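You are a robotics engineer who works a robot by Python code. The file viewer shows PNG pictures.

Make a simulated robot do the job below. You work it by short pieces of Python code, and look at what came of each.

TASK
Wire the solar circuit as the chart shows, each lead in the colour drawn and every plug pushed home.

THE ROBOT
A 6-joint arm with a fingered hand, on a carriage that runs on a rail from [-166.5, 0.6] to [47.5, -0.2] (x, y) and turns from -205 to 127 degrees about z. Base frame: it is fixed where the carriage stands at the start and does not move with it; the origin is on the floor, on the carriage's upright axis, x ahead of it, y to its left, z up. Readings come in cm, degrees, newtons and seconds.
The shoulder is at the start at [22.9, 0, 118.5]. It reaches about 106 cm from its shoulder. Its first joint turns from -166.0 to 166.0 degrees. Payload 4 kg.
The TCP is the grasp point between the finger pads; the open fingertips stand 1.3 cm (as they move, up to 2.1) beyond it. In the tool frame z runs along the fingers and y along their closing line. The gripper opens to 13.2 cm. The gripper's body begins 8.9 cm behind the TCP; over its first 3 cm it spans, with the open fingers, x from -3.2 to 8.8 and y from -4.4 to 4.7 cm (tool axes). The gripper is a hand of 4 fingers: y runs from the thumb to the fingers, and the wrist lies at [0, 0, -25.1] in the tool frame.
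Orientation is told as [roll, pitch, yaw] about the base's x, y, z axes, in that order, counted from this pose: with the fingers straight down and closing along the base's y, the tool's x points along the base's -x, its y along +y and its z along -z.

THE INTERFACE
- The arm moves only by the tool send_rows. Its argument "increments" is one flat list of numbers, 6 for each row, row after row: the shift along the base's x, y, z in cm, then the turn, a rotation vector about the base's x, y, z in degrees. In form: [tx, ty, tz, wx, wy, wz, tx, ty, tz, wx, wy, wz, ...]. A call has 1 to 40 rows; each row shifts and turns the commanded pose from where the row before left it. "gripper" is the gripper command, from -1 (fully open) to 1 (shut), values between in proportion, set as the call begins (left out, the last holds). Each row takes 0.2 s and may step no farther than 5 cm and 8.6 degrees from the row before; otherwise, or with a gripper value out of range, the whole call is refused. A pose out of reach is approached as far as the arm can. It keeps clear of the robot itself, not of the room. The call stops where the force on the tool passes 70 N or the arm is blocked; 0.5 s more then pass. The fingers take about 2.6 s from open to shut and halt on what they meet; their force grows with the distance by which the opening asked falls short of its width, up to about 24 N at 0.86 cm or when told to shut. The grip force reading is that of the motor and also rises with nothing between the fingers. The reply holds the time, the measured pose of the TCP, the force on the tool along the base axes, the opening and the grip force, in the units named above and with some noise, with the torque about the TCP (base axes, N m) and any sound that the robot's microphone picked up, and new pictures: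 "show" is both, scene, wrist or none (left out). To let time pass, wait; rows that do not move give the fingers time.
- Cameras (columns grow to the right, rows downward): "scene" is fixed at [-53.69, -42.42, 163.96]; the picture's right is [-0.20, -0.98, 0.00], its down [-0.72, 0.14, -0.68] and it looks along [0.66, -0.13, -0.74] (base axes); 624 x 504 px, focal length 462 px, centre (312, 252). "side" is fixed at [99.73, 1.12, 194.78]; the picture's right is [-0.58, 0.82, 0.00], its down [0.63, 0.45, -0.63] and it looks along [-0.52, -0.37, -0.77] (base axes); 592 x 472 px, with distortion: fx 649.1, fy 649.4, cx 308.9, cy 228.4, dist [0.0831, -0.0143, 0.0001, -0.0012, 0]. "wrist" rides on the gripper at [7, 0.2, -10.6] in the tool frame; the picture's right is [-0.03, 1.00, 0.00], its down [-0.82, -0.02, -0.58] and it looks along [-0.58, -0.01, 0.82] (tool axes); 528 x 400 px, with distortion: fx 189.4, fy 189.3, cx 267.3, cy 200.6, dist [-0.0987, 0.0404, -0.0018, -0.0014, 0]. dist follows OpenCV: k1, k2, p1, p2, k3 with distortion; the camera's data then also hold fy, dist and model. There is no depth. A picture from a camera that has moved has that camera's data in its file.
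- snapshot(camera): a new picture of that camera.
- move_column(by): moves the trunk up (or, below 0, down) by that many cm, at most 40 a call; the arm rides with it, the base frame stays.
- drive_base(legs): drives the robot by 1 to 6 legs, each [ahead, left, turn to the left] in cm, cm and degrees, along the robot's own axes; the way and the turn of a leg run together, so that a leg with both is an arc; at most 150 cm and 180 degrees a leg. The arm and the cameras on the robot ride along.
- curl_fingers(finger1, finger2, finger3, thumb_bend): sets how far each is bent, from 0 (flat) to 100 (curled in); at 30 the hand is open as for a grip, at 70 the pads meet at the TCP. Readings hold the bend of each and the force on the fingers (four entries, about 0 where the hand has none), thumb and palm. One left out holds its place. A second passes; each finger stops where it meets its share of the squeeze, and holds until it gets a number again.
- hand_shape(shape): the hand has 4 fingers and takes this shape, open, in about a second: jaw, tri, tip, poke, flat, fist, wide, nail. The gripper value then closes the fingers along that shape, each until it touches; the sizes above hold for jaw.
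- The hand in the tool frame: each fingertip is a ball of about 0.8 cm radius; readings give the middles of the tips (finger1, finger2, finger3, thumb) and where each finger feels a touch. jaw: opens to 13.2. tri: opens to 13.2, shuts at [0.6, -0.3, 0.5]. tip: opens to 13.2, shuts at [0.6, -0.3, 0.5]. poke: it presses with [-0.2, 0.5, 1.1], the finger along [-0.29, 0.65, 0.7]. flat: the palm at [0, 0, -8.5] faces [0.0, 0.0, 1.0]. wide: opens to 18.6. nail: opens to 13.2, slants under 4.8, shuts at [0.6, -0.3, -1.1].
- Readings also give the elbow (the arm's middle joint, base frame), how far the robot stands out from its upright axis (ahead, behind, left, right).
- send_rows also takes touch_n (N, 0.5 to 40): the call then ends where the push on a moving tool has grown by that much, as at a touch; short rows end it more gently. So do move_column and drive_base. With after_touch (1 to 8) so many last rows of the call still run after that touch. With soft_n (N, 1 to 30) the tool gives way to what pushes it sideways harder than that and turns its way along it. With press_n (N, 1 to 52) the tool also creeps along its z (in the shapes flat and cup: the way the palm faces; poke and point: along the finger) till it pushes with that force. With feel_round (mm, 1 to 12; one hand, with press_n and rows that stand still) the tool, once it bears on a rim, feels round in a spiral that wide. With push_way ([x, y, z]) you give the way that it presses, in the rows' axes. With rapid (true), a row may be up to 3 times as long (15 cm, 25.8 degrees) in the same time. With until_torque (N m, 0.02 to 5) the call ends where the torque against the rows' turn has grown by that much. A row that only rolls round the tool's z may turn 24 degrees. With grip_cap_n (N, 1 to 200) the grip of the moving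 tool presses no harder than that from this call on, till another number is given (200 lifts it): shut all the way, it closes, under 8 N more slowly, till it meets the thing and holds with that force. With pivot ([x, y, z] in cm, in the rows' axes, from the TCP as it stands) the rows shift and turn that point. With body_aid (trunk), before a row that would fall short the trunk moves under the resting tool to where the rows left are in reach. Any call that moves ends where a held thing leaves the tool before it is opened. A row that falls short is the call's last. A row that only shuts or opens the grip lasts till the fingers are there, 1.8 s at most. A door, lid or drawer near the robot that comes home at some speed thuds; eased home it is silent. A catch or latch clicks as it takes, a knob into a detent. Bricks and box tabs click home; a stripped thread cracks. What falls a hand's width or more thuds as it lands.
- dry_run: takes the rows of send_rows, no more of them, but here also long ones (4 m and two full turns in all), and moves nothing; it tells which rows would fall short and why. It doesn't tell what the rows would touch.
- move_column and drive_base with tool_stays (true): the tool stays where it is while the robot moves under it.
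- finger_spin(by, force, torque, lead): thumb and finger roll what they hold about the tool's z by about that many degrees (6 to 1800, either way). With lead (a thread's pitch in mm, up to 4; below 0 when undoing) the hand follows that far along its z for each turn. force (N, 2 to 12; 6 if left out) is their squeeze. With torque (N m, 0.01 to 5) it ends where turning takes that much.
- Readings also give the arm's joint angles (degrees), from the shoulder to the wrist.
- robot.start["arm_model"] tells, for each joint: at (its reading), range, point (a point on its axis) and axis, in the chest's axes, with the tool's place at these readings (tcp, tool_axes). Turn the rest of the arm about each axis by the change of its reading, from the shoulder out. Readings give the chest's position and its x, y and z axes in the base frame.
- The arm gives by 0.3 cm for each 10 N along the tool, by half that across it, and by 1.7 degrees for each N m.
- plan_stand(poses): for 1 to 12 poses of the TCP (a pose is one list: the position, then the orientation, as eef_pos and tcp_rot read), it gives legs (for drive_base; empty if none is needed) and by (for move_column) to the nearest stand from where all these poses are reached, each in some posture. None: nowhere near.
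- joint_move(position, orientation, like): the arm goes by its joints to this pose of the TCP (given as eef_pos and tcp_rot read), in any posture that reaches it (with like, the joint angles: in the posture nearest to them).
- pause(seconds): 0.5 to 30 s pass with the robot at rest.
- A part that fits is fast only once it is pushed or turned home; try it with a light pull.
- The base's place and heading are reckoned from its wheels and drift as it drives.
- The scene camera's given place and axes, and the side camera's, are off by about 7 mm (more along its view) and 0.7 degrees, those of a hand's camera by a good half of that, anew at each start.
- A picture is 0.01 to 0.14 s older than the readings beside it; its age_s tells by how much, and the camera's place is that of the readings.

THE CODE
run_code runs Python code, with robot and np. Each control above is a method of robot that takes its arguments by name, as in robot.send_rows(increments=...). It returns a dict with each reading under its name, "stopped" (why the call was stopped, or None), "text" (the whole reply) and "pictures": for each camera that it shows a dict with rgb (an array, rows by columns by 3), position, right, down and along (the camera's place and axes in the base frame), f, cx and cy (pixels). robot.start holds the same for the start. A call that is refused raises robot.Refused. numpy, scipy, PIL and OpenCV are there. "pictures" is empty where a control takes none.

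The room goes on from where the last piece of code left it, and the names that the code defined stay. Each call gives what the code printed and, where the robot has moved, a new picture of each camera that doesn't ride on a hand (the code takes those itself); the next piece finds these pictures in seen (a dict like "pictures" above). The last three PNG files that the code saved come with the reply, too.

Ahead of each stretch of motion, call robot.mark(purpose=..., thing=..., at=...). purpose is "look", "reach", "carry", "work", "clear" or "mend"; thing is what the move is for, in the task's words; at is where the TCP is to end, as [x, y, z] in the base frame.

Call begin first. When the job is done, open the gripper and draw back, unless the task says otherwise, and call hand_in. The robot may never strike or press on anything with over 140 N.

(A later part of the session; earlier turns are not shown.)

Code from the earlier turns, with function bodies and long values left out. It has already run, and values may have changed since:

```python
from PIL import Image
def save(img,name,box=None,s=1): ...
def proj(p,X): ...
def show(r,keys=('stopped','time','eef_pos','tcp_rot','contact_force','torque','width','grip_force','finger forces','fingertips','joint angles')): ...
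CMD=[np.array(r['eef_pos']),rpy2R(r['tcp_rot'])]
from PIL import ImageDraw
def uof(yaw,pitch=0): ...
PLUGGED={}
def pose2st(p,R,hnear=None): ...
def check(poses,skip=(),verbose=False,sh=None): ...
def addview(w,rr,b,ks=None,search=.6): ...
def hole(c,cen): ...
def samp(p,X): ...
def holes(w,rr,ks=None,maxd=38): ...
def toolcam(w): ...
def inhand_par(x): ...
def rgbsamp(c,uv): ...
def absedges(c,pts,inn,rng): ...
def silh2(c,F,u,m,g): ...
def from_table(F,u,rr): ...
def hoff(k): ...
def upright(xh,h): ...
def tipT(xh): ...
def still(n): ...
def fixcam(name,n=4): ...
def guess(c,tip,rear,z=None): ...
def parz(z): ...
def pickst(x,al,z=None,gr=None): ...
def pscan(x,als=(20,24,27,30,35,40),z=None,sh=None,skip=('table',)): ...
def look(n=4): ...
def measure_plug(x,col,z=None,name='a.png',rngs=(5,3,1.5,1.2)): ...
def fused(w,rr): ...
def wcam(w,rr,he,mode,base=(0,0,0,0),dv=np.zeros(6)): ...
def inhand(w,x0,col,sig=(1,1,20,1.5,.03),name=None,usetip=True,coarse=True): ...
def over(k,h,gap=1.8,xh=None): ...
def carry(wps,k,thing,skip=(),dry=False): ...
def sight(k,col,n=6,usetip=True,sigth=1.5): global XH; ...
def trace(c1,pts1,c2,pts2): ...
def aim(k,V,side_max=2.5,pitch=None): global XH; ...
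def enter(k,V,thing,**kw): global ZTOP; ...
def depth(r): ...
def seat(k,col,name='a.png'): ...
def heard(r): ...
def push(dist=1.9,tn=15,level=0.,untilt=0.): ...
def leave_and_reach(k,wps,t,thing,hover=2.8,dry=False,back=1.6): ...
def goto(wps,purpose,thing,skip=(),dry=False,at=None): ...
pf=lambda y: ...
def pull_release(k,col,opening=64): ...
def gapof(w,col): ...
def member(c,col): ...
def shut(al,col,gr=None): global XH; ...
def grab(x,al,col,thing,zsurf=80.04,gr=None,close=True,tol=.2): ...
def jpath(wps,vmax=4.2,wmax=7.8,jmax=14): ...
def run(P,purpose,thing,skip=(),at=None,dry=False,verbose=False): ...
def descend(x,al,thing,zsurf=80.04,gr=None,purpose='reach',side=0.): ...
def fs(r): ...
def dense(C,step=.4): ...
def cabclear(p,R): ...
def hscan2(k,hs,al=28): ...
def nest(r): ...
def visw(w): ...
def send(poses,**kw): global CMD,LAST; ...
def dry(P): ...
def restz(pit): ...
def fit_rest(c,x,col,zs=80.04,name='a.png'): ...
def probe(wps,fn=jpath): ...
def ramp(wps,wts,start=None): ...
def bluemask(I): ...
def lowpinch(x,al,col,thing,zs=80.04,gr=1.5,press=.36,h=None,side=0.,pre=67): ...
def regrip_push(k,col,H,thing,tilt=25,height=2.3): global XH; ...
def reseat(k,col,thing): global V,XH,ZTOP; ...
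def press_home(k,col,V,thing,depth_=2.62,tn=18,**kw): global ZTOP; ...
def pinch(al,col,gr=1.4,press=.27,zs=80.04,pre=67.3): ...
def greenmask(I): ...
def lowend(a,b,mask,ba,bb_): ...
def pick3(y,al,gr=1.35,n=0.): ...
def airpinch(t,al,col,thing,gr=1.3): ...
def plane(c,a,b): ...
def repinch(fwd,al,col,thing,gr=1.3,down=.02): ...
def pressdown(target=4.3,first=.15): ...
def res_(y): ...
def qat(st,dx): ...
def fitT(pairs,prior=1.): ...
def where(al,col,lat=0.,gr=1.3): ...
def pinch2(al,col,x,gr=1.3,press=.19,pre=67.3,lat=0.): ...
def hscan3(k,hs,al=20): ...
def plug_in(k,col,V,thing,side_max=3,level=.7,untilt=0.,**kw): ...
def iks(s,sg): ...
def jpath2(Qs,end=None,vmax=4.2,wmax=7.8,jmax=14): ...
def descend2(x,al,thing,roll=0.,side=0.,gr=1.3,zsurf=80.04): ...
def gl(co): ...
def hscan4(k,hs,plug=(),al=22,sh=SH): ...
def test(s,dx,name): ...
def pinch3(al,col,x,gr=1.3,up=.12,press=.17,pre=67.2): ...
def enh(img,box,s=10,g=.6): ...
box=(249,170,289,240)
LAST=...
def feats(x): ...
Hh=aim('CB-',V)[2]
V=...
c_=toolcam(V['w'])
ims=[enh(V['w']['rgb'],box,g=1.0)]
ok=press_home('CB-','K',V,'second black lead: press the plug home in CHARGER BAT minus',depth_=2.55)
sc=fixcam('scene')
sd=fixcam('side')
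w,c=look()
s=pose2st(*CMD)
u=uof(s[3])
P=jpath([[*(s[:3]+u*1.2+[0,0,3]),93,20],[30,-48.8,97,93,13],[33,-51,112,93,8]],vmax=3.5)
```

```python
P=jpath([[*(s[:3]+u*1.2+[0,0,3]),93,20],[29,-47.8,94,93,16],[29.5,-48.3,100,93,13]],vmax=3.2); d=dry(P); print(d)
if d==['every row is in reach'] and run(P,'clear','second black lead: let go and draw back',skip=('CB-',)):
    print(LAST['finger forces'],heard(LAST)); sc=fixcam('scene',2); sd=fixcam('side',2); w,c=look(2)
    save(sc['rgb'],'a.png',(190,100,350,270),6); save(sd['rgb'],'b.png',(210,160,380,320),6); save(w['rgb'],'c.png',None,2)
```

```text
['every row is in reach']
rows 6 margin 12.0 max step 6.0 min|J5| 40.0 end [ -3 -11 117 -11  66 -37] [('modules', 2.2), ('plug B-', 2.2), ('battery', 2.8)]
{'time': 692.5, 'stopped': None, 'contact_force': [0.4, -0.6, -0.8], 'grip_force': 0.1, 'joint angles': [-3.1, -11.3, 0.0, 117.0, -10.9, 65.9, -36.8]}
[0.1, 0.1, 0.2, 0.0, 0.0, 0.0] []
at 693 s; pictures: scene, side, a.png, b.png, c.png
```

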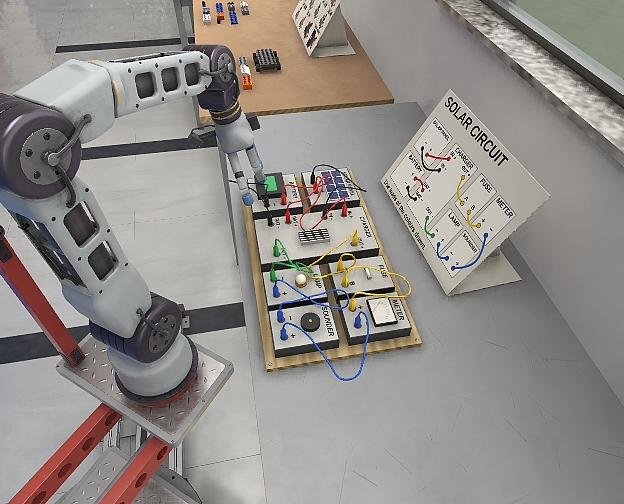

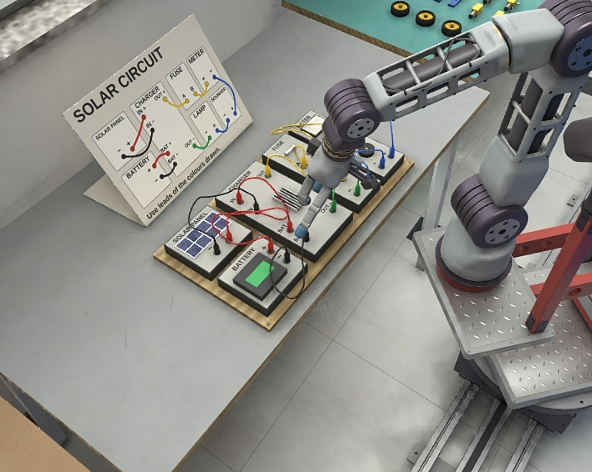

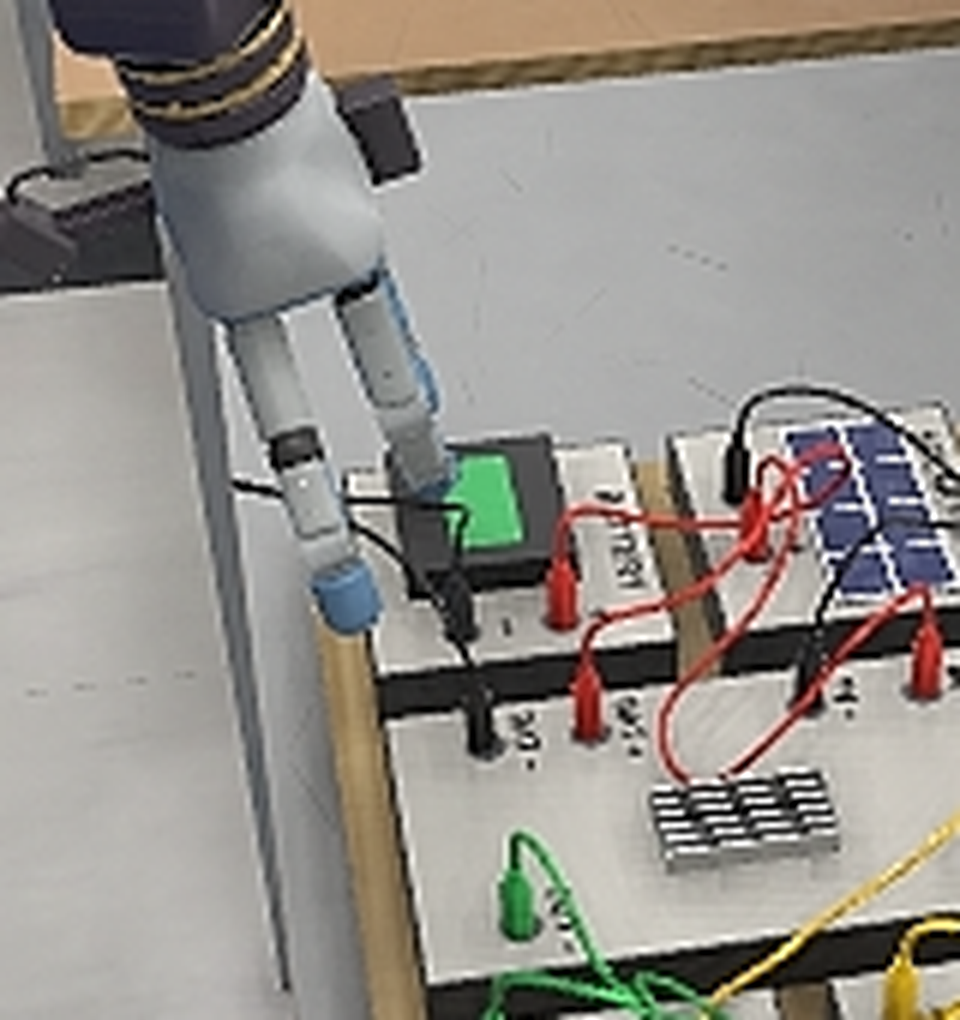

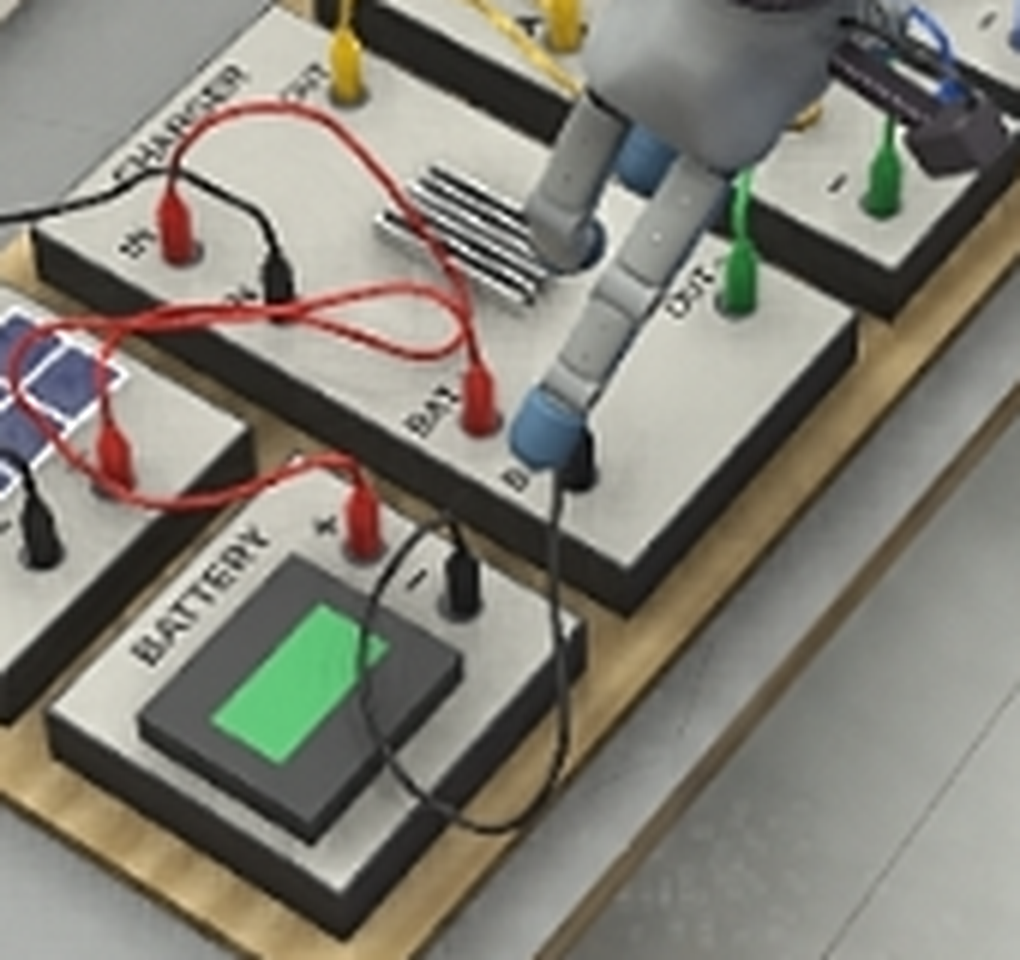

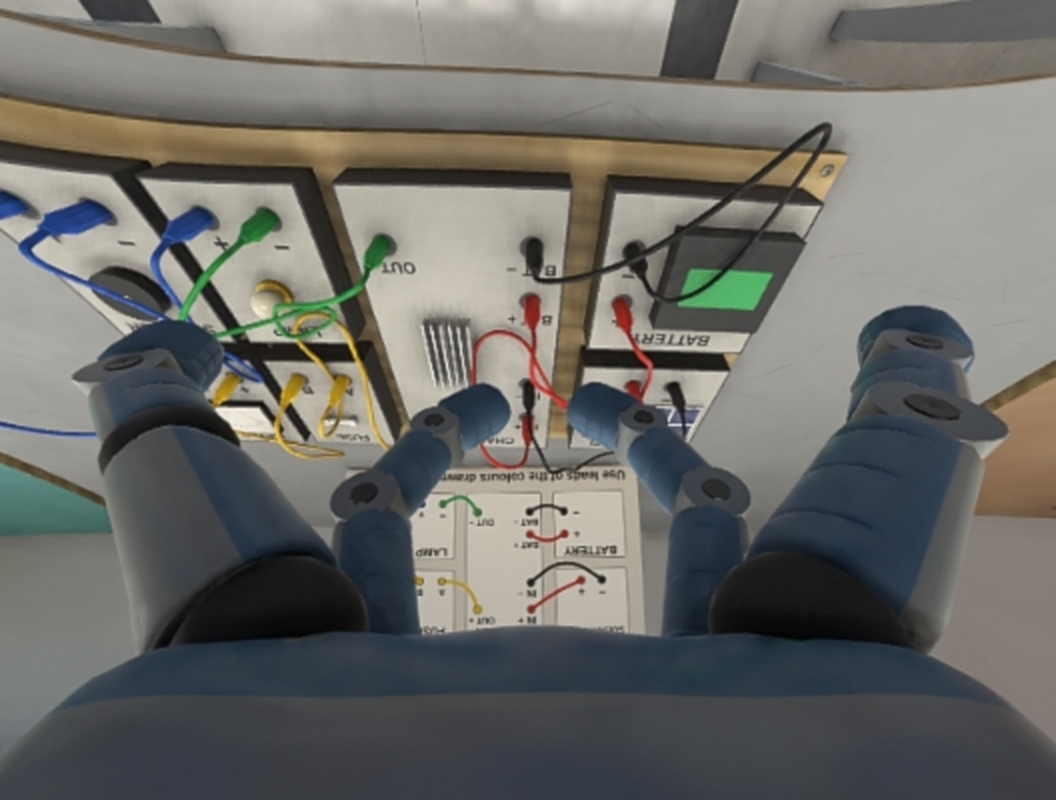

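```python
P=jpath([[33,-47,108,93,11],[39,-43,120,93,8]],vmax=3.8); d=dry(P); print(d,check(P))
if d==['every row is in reach']:
    robot.mark(purpose='clear',thing='hand: open and draw back from the circuit',at=list(map(float,P[-1][0])))
    r=send(P+[P[-1]],gripper=-1); show(r)
    sc=fixcam('scene',6); sd=fixcam('side',6); w,c=look(4)
    save(sc['rgb'],'a.png',(220,80,560,400),4); save(sd['rgb'],'b.png',(50,0,430,340),3.6); save(w['rgb'],'c.png',None,2.4)
```

```text
rows 8 margin 13.0 max step 7.0 min|J5| 69.0 end [-15   1  73  -7 102 -30] [('plug O-', 13.4), ('plug B-', 14.2), ('plug CB-', 14.6)]
['every row is in reach'] True
{'stopped': None, 'time': 694.6, 'eef_pos': [38.81, -41.27, 120.27], 'tcp_rot': [0.0, -8.3, -87.1], 'contact_force': [0.1, -0.1, -0.1], 'torque': [-0.03, 0.03, 0.0], 'width': 18.45, 'grip_force': 0.0, 'finger forces': [0.0, 0.0, 0.1, 0.1, 0.1, 0.1], 'fingertips': [[1.84, 10.13, -1.26], [-1.82, 10.12, -1.14], [-1.77, -10.21, -1.22], [1.82, -10.0, -1.4]], 'joint angles': [-15.4, 0.6, 0.0, 73.4, -7.5, 102.0, -30.0]}
at 695 s; pictures: scene, side, a.png, b.png, c.png
```

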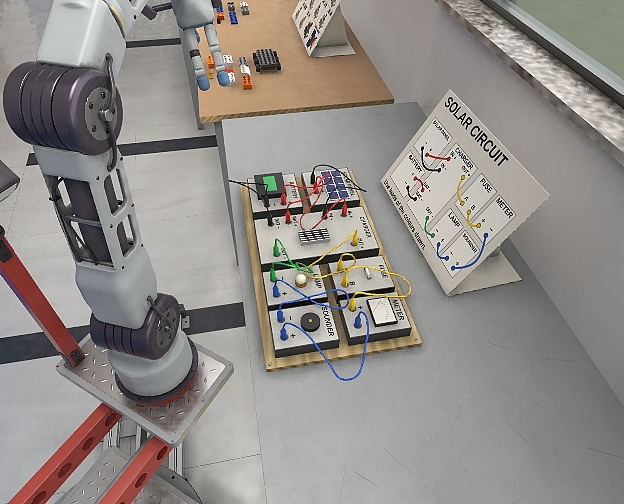

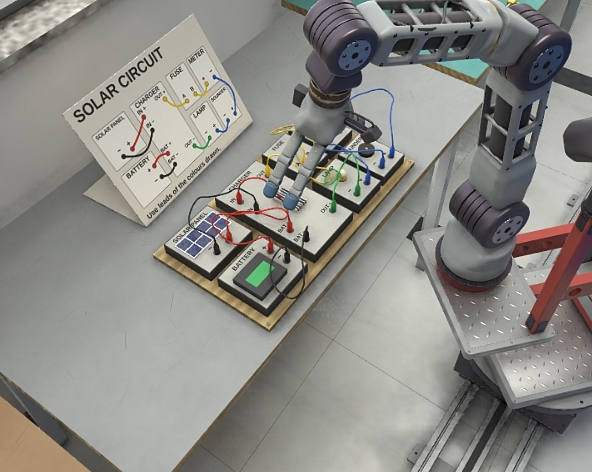

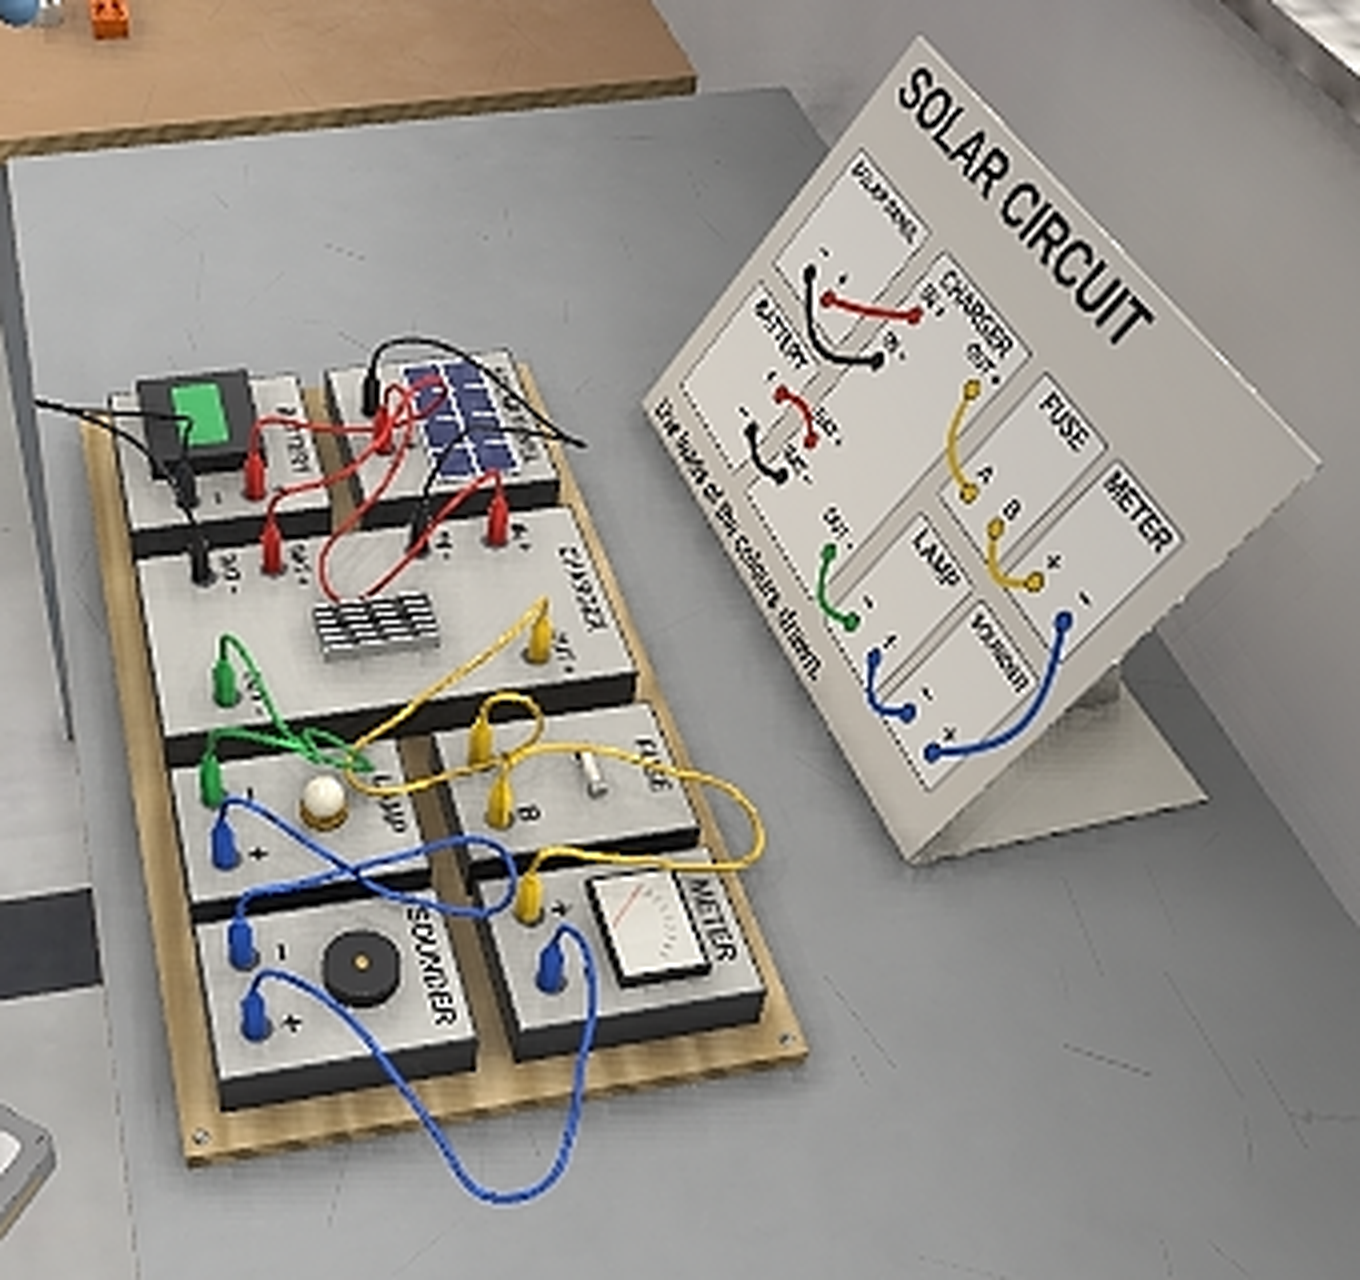

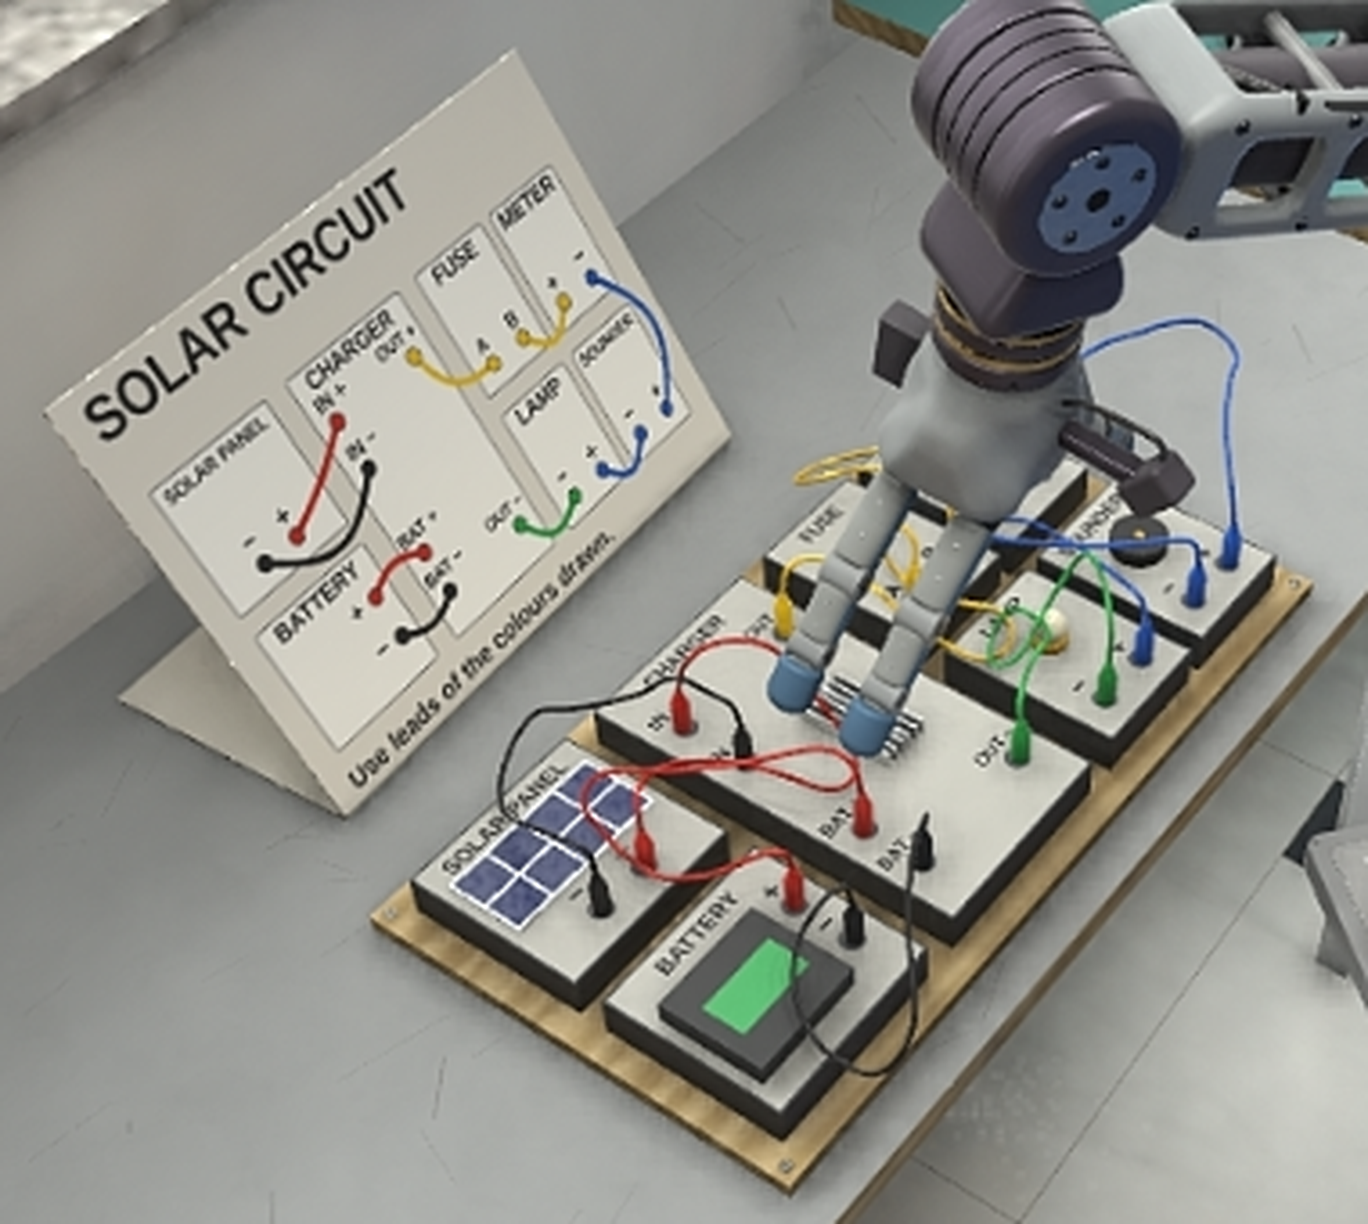

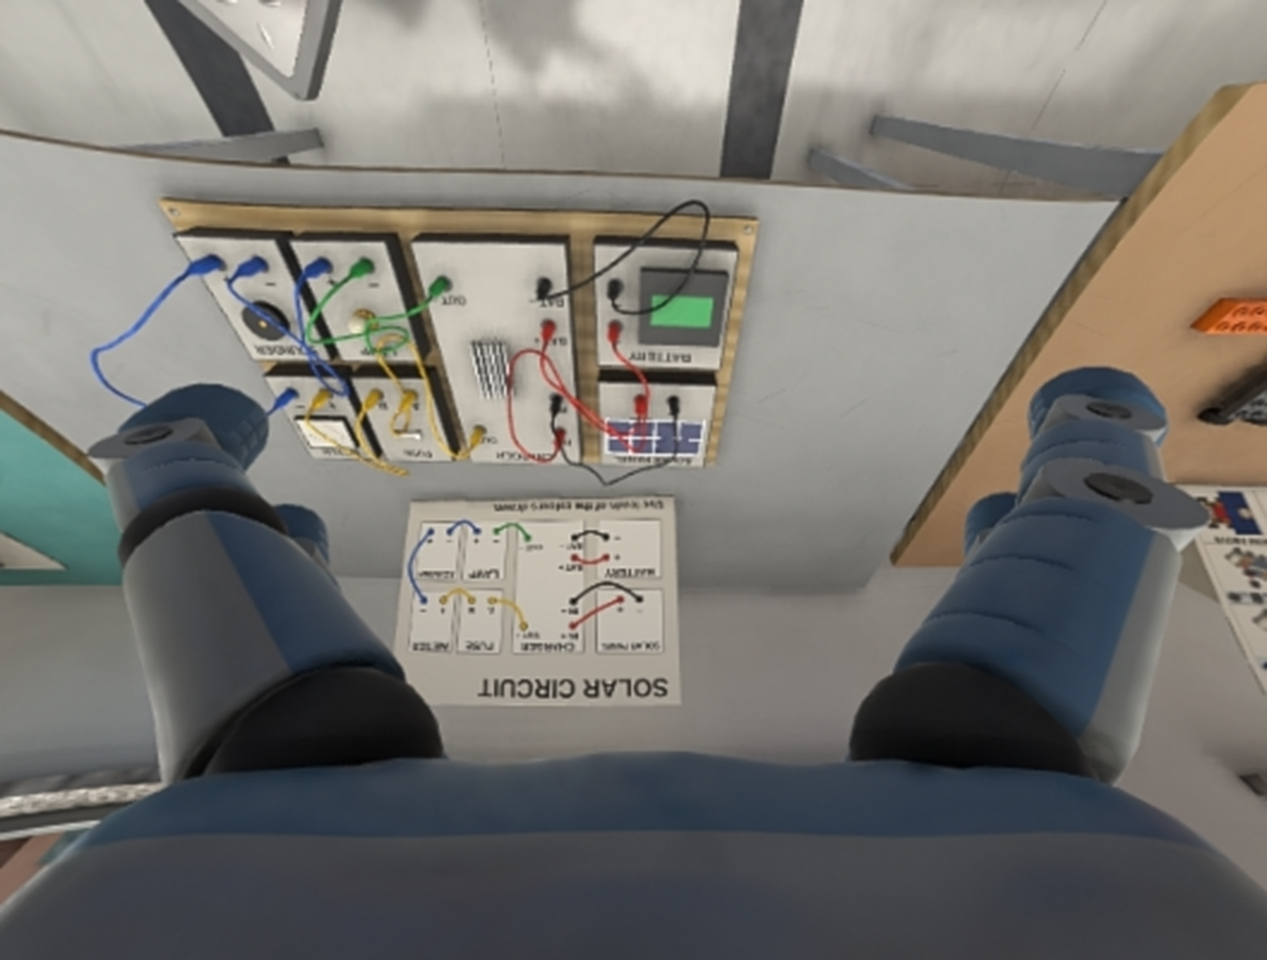

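```python
from PIL import Image
for cam in ["scene","side","wrist"]:
    r_ = robot.snapshot(camera=cam)
    p_ = r_["pictures"][cam]
    im_ = Image.fromarray(np.asarray(p_["rgb"]).astype(np.uint8))
    im_ = im_.resize((im_.width*2, im_.height*2), Image.LANCZOS)
    im_.save(f"final_{cam}.png")
print(r_["text"][:1200])
```

```text
taken
at 695 s; pictures: final_scene.png, final_side.png, final_wrist.png
```

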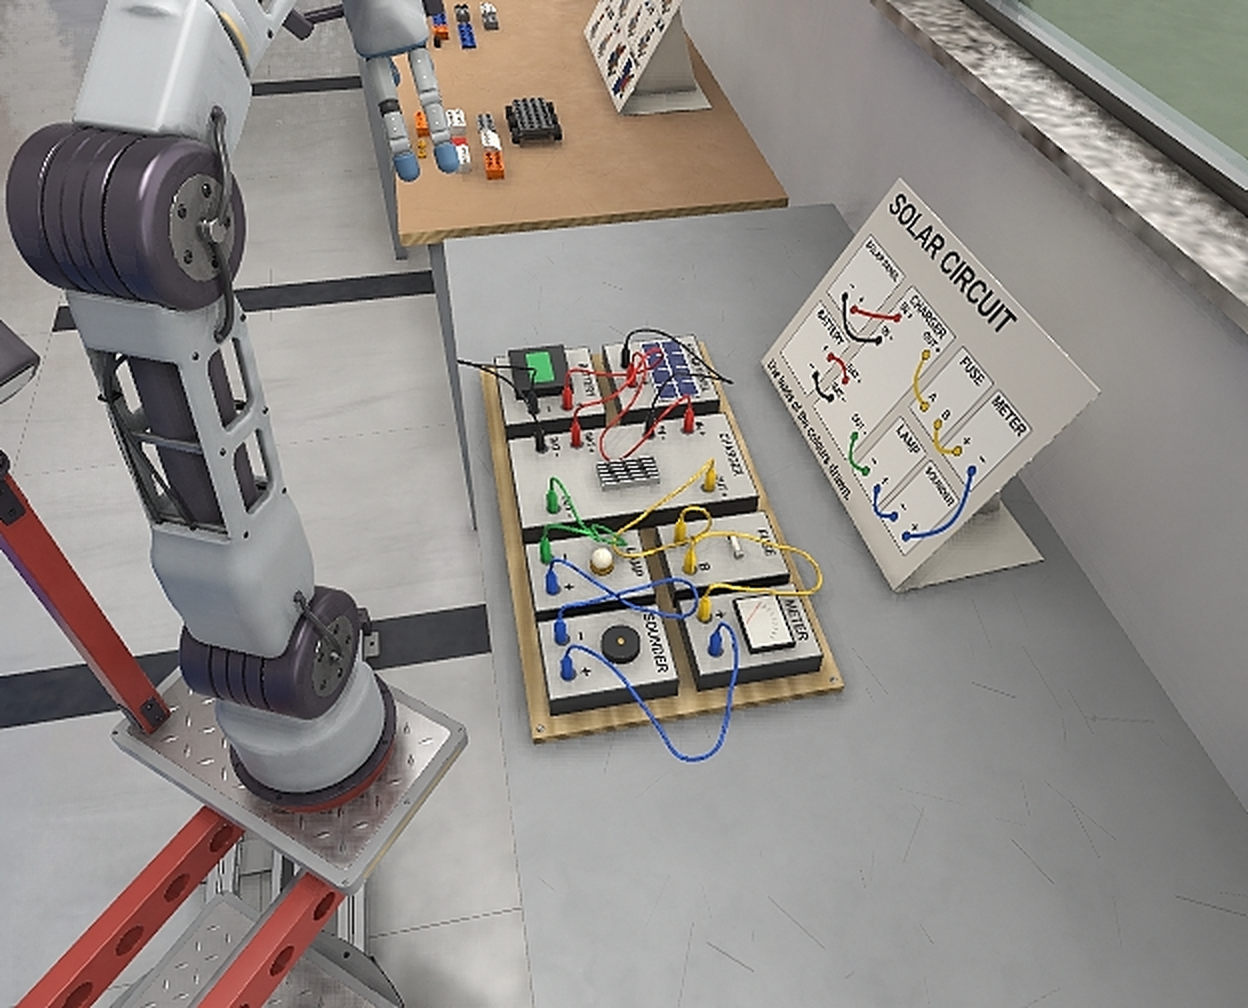

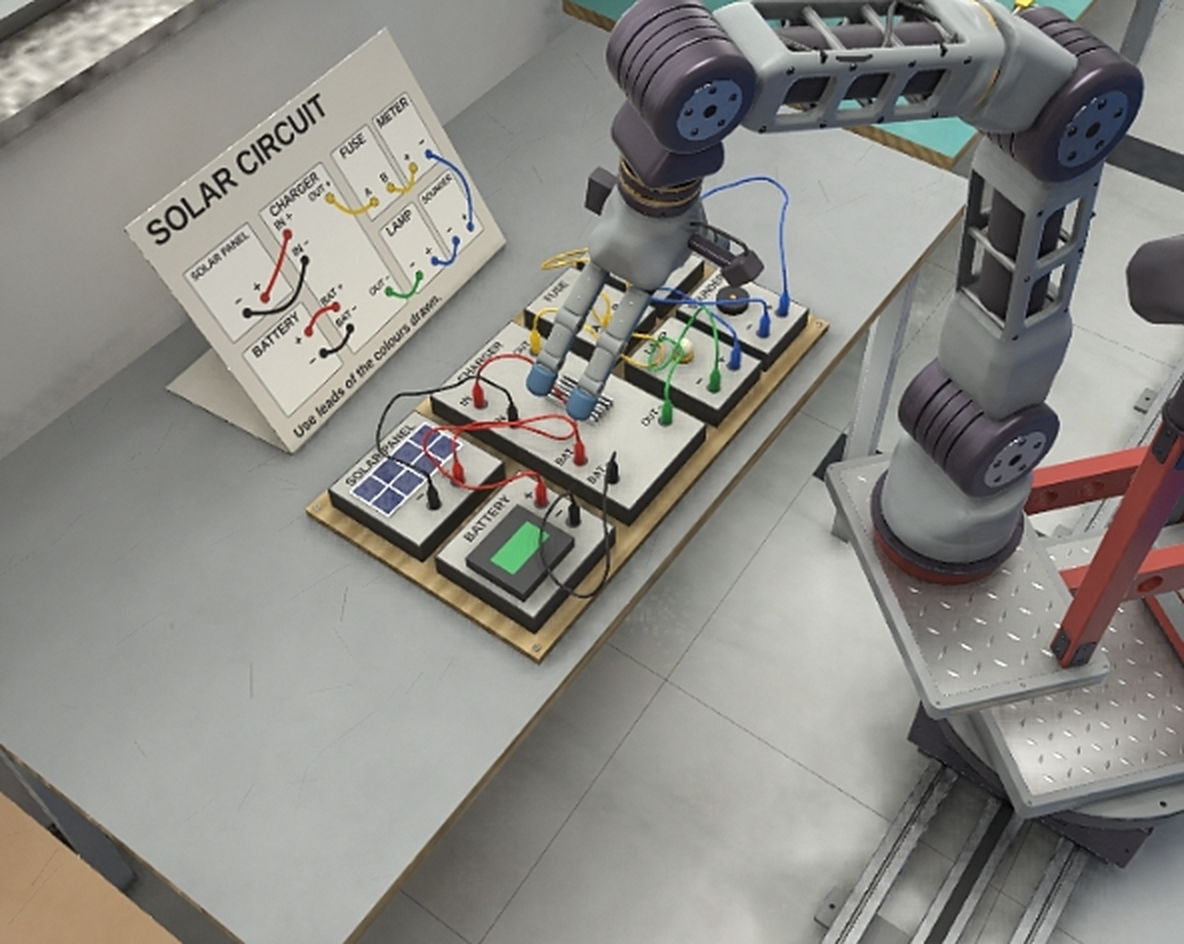

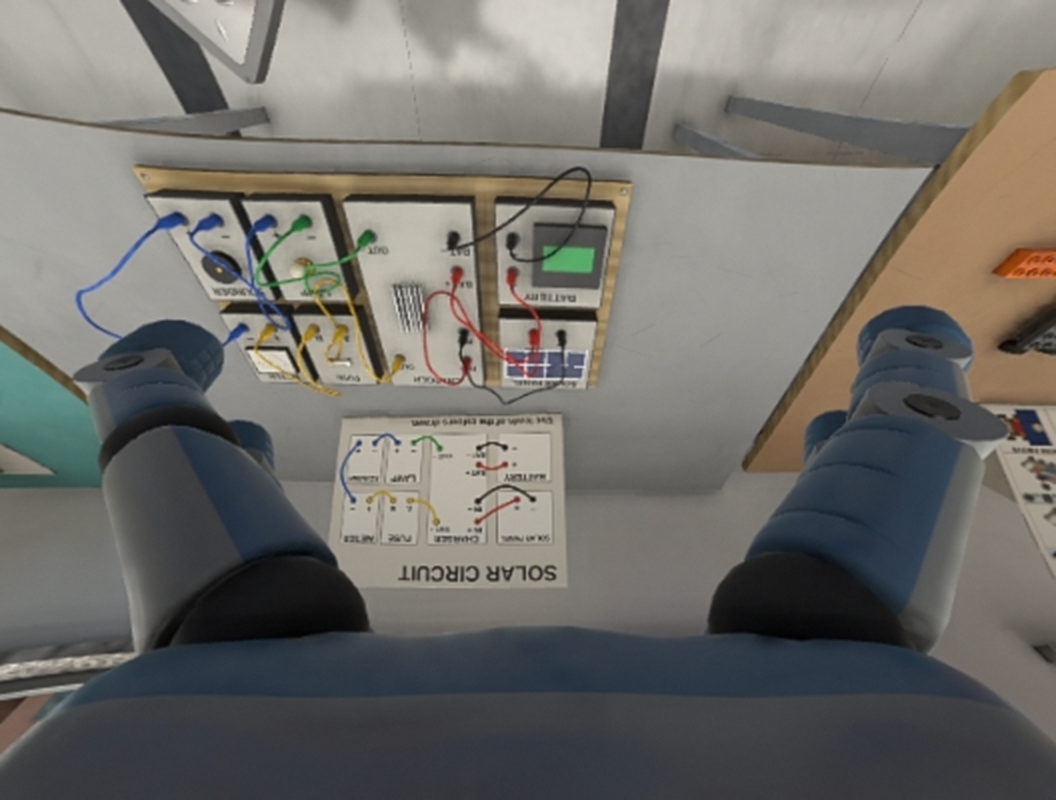

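Request:
hand_in()

```text
Handed in.
```

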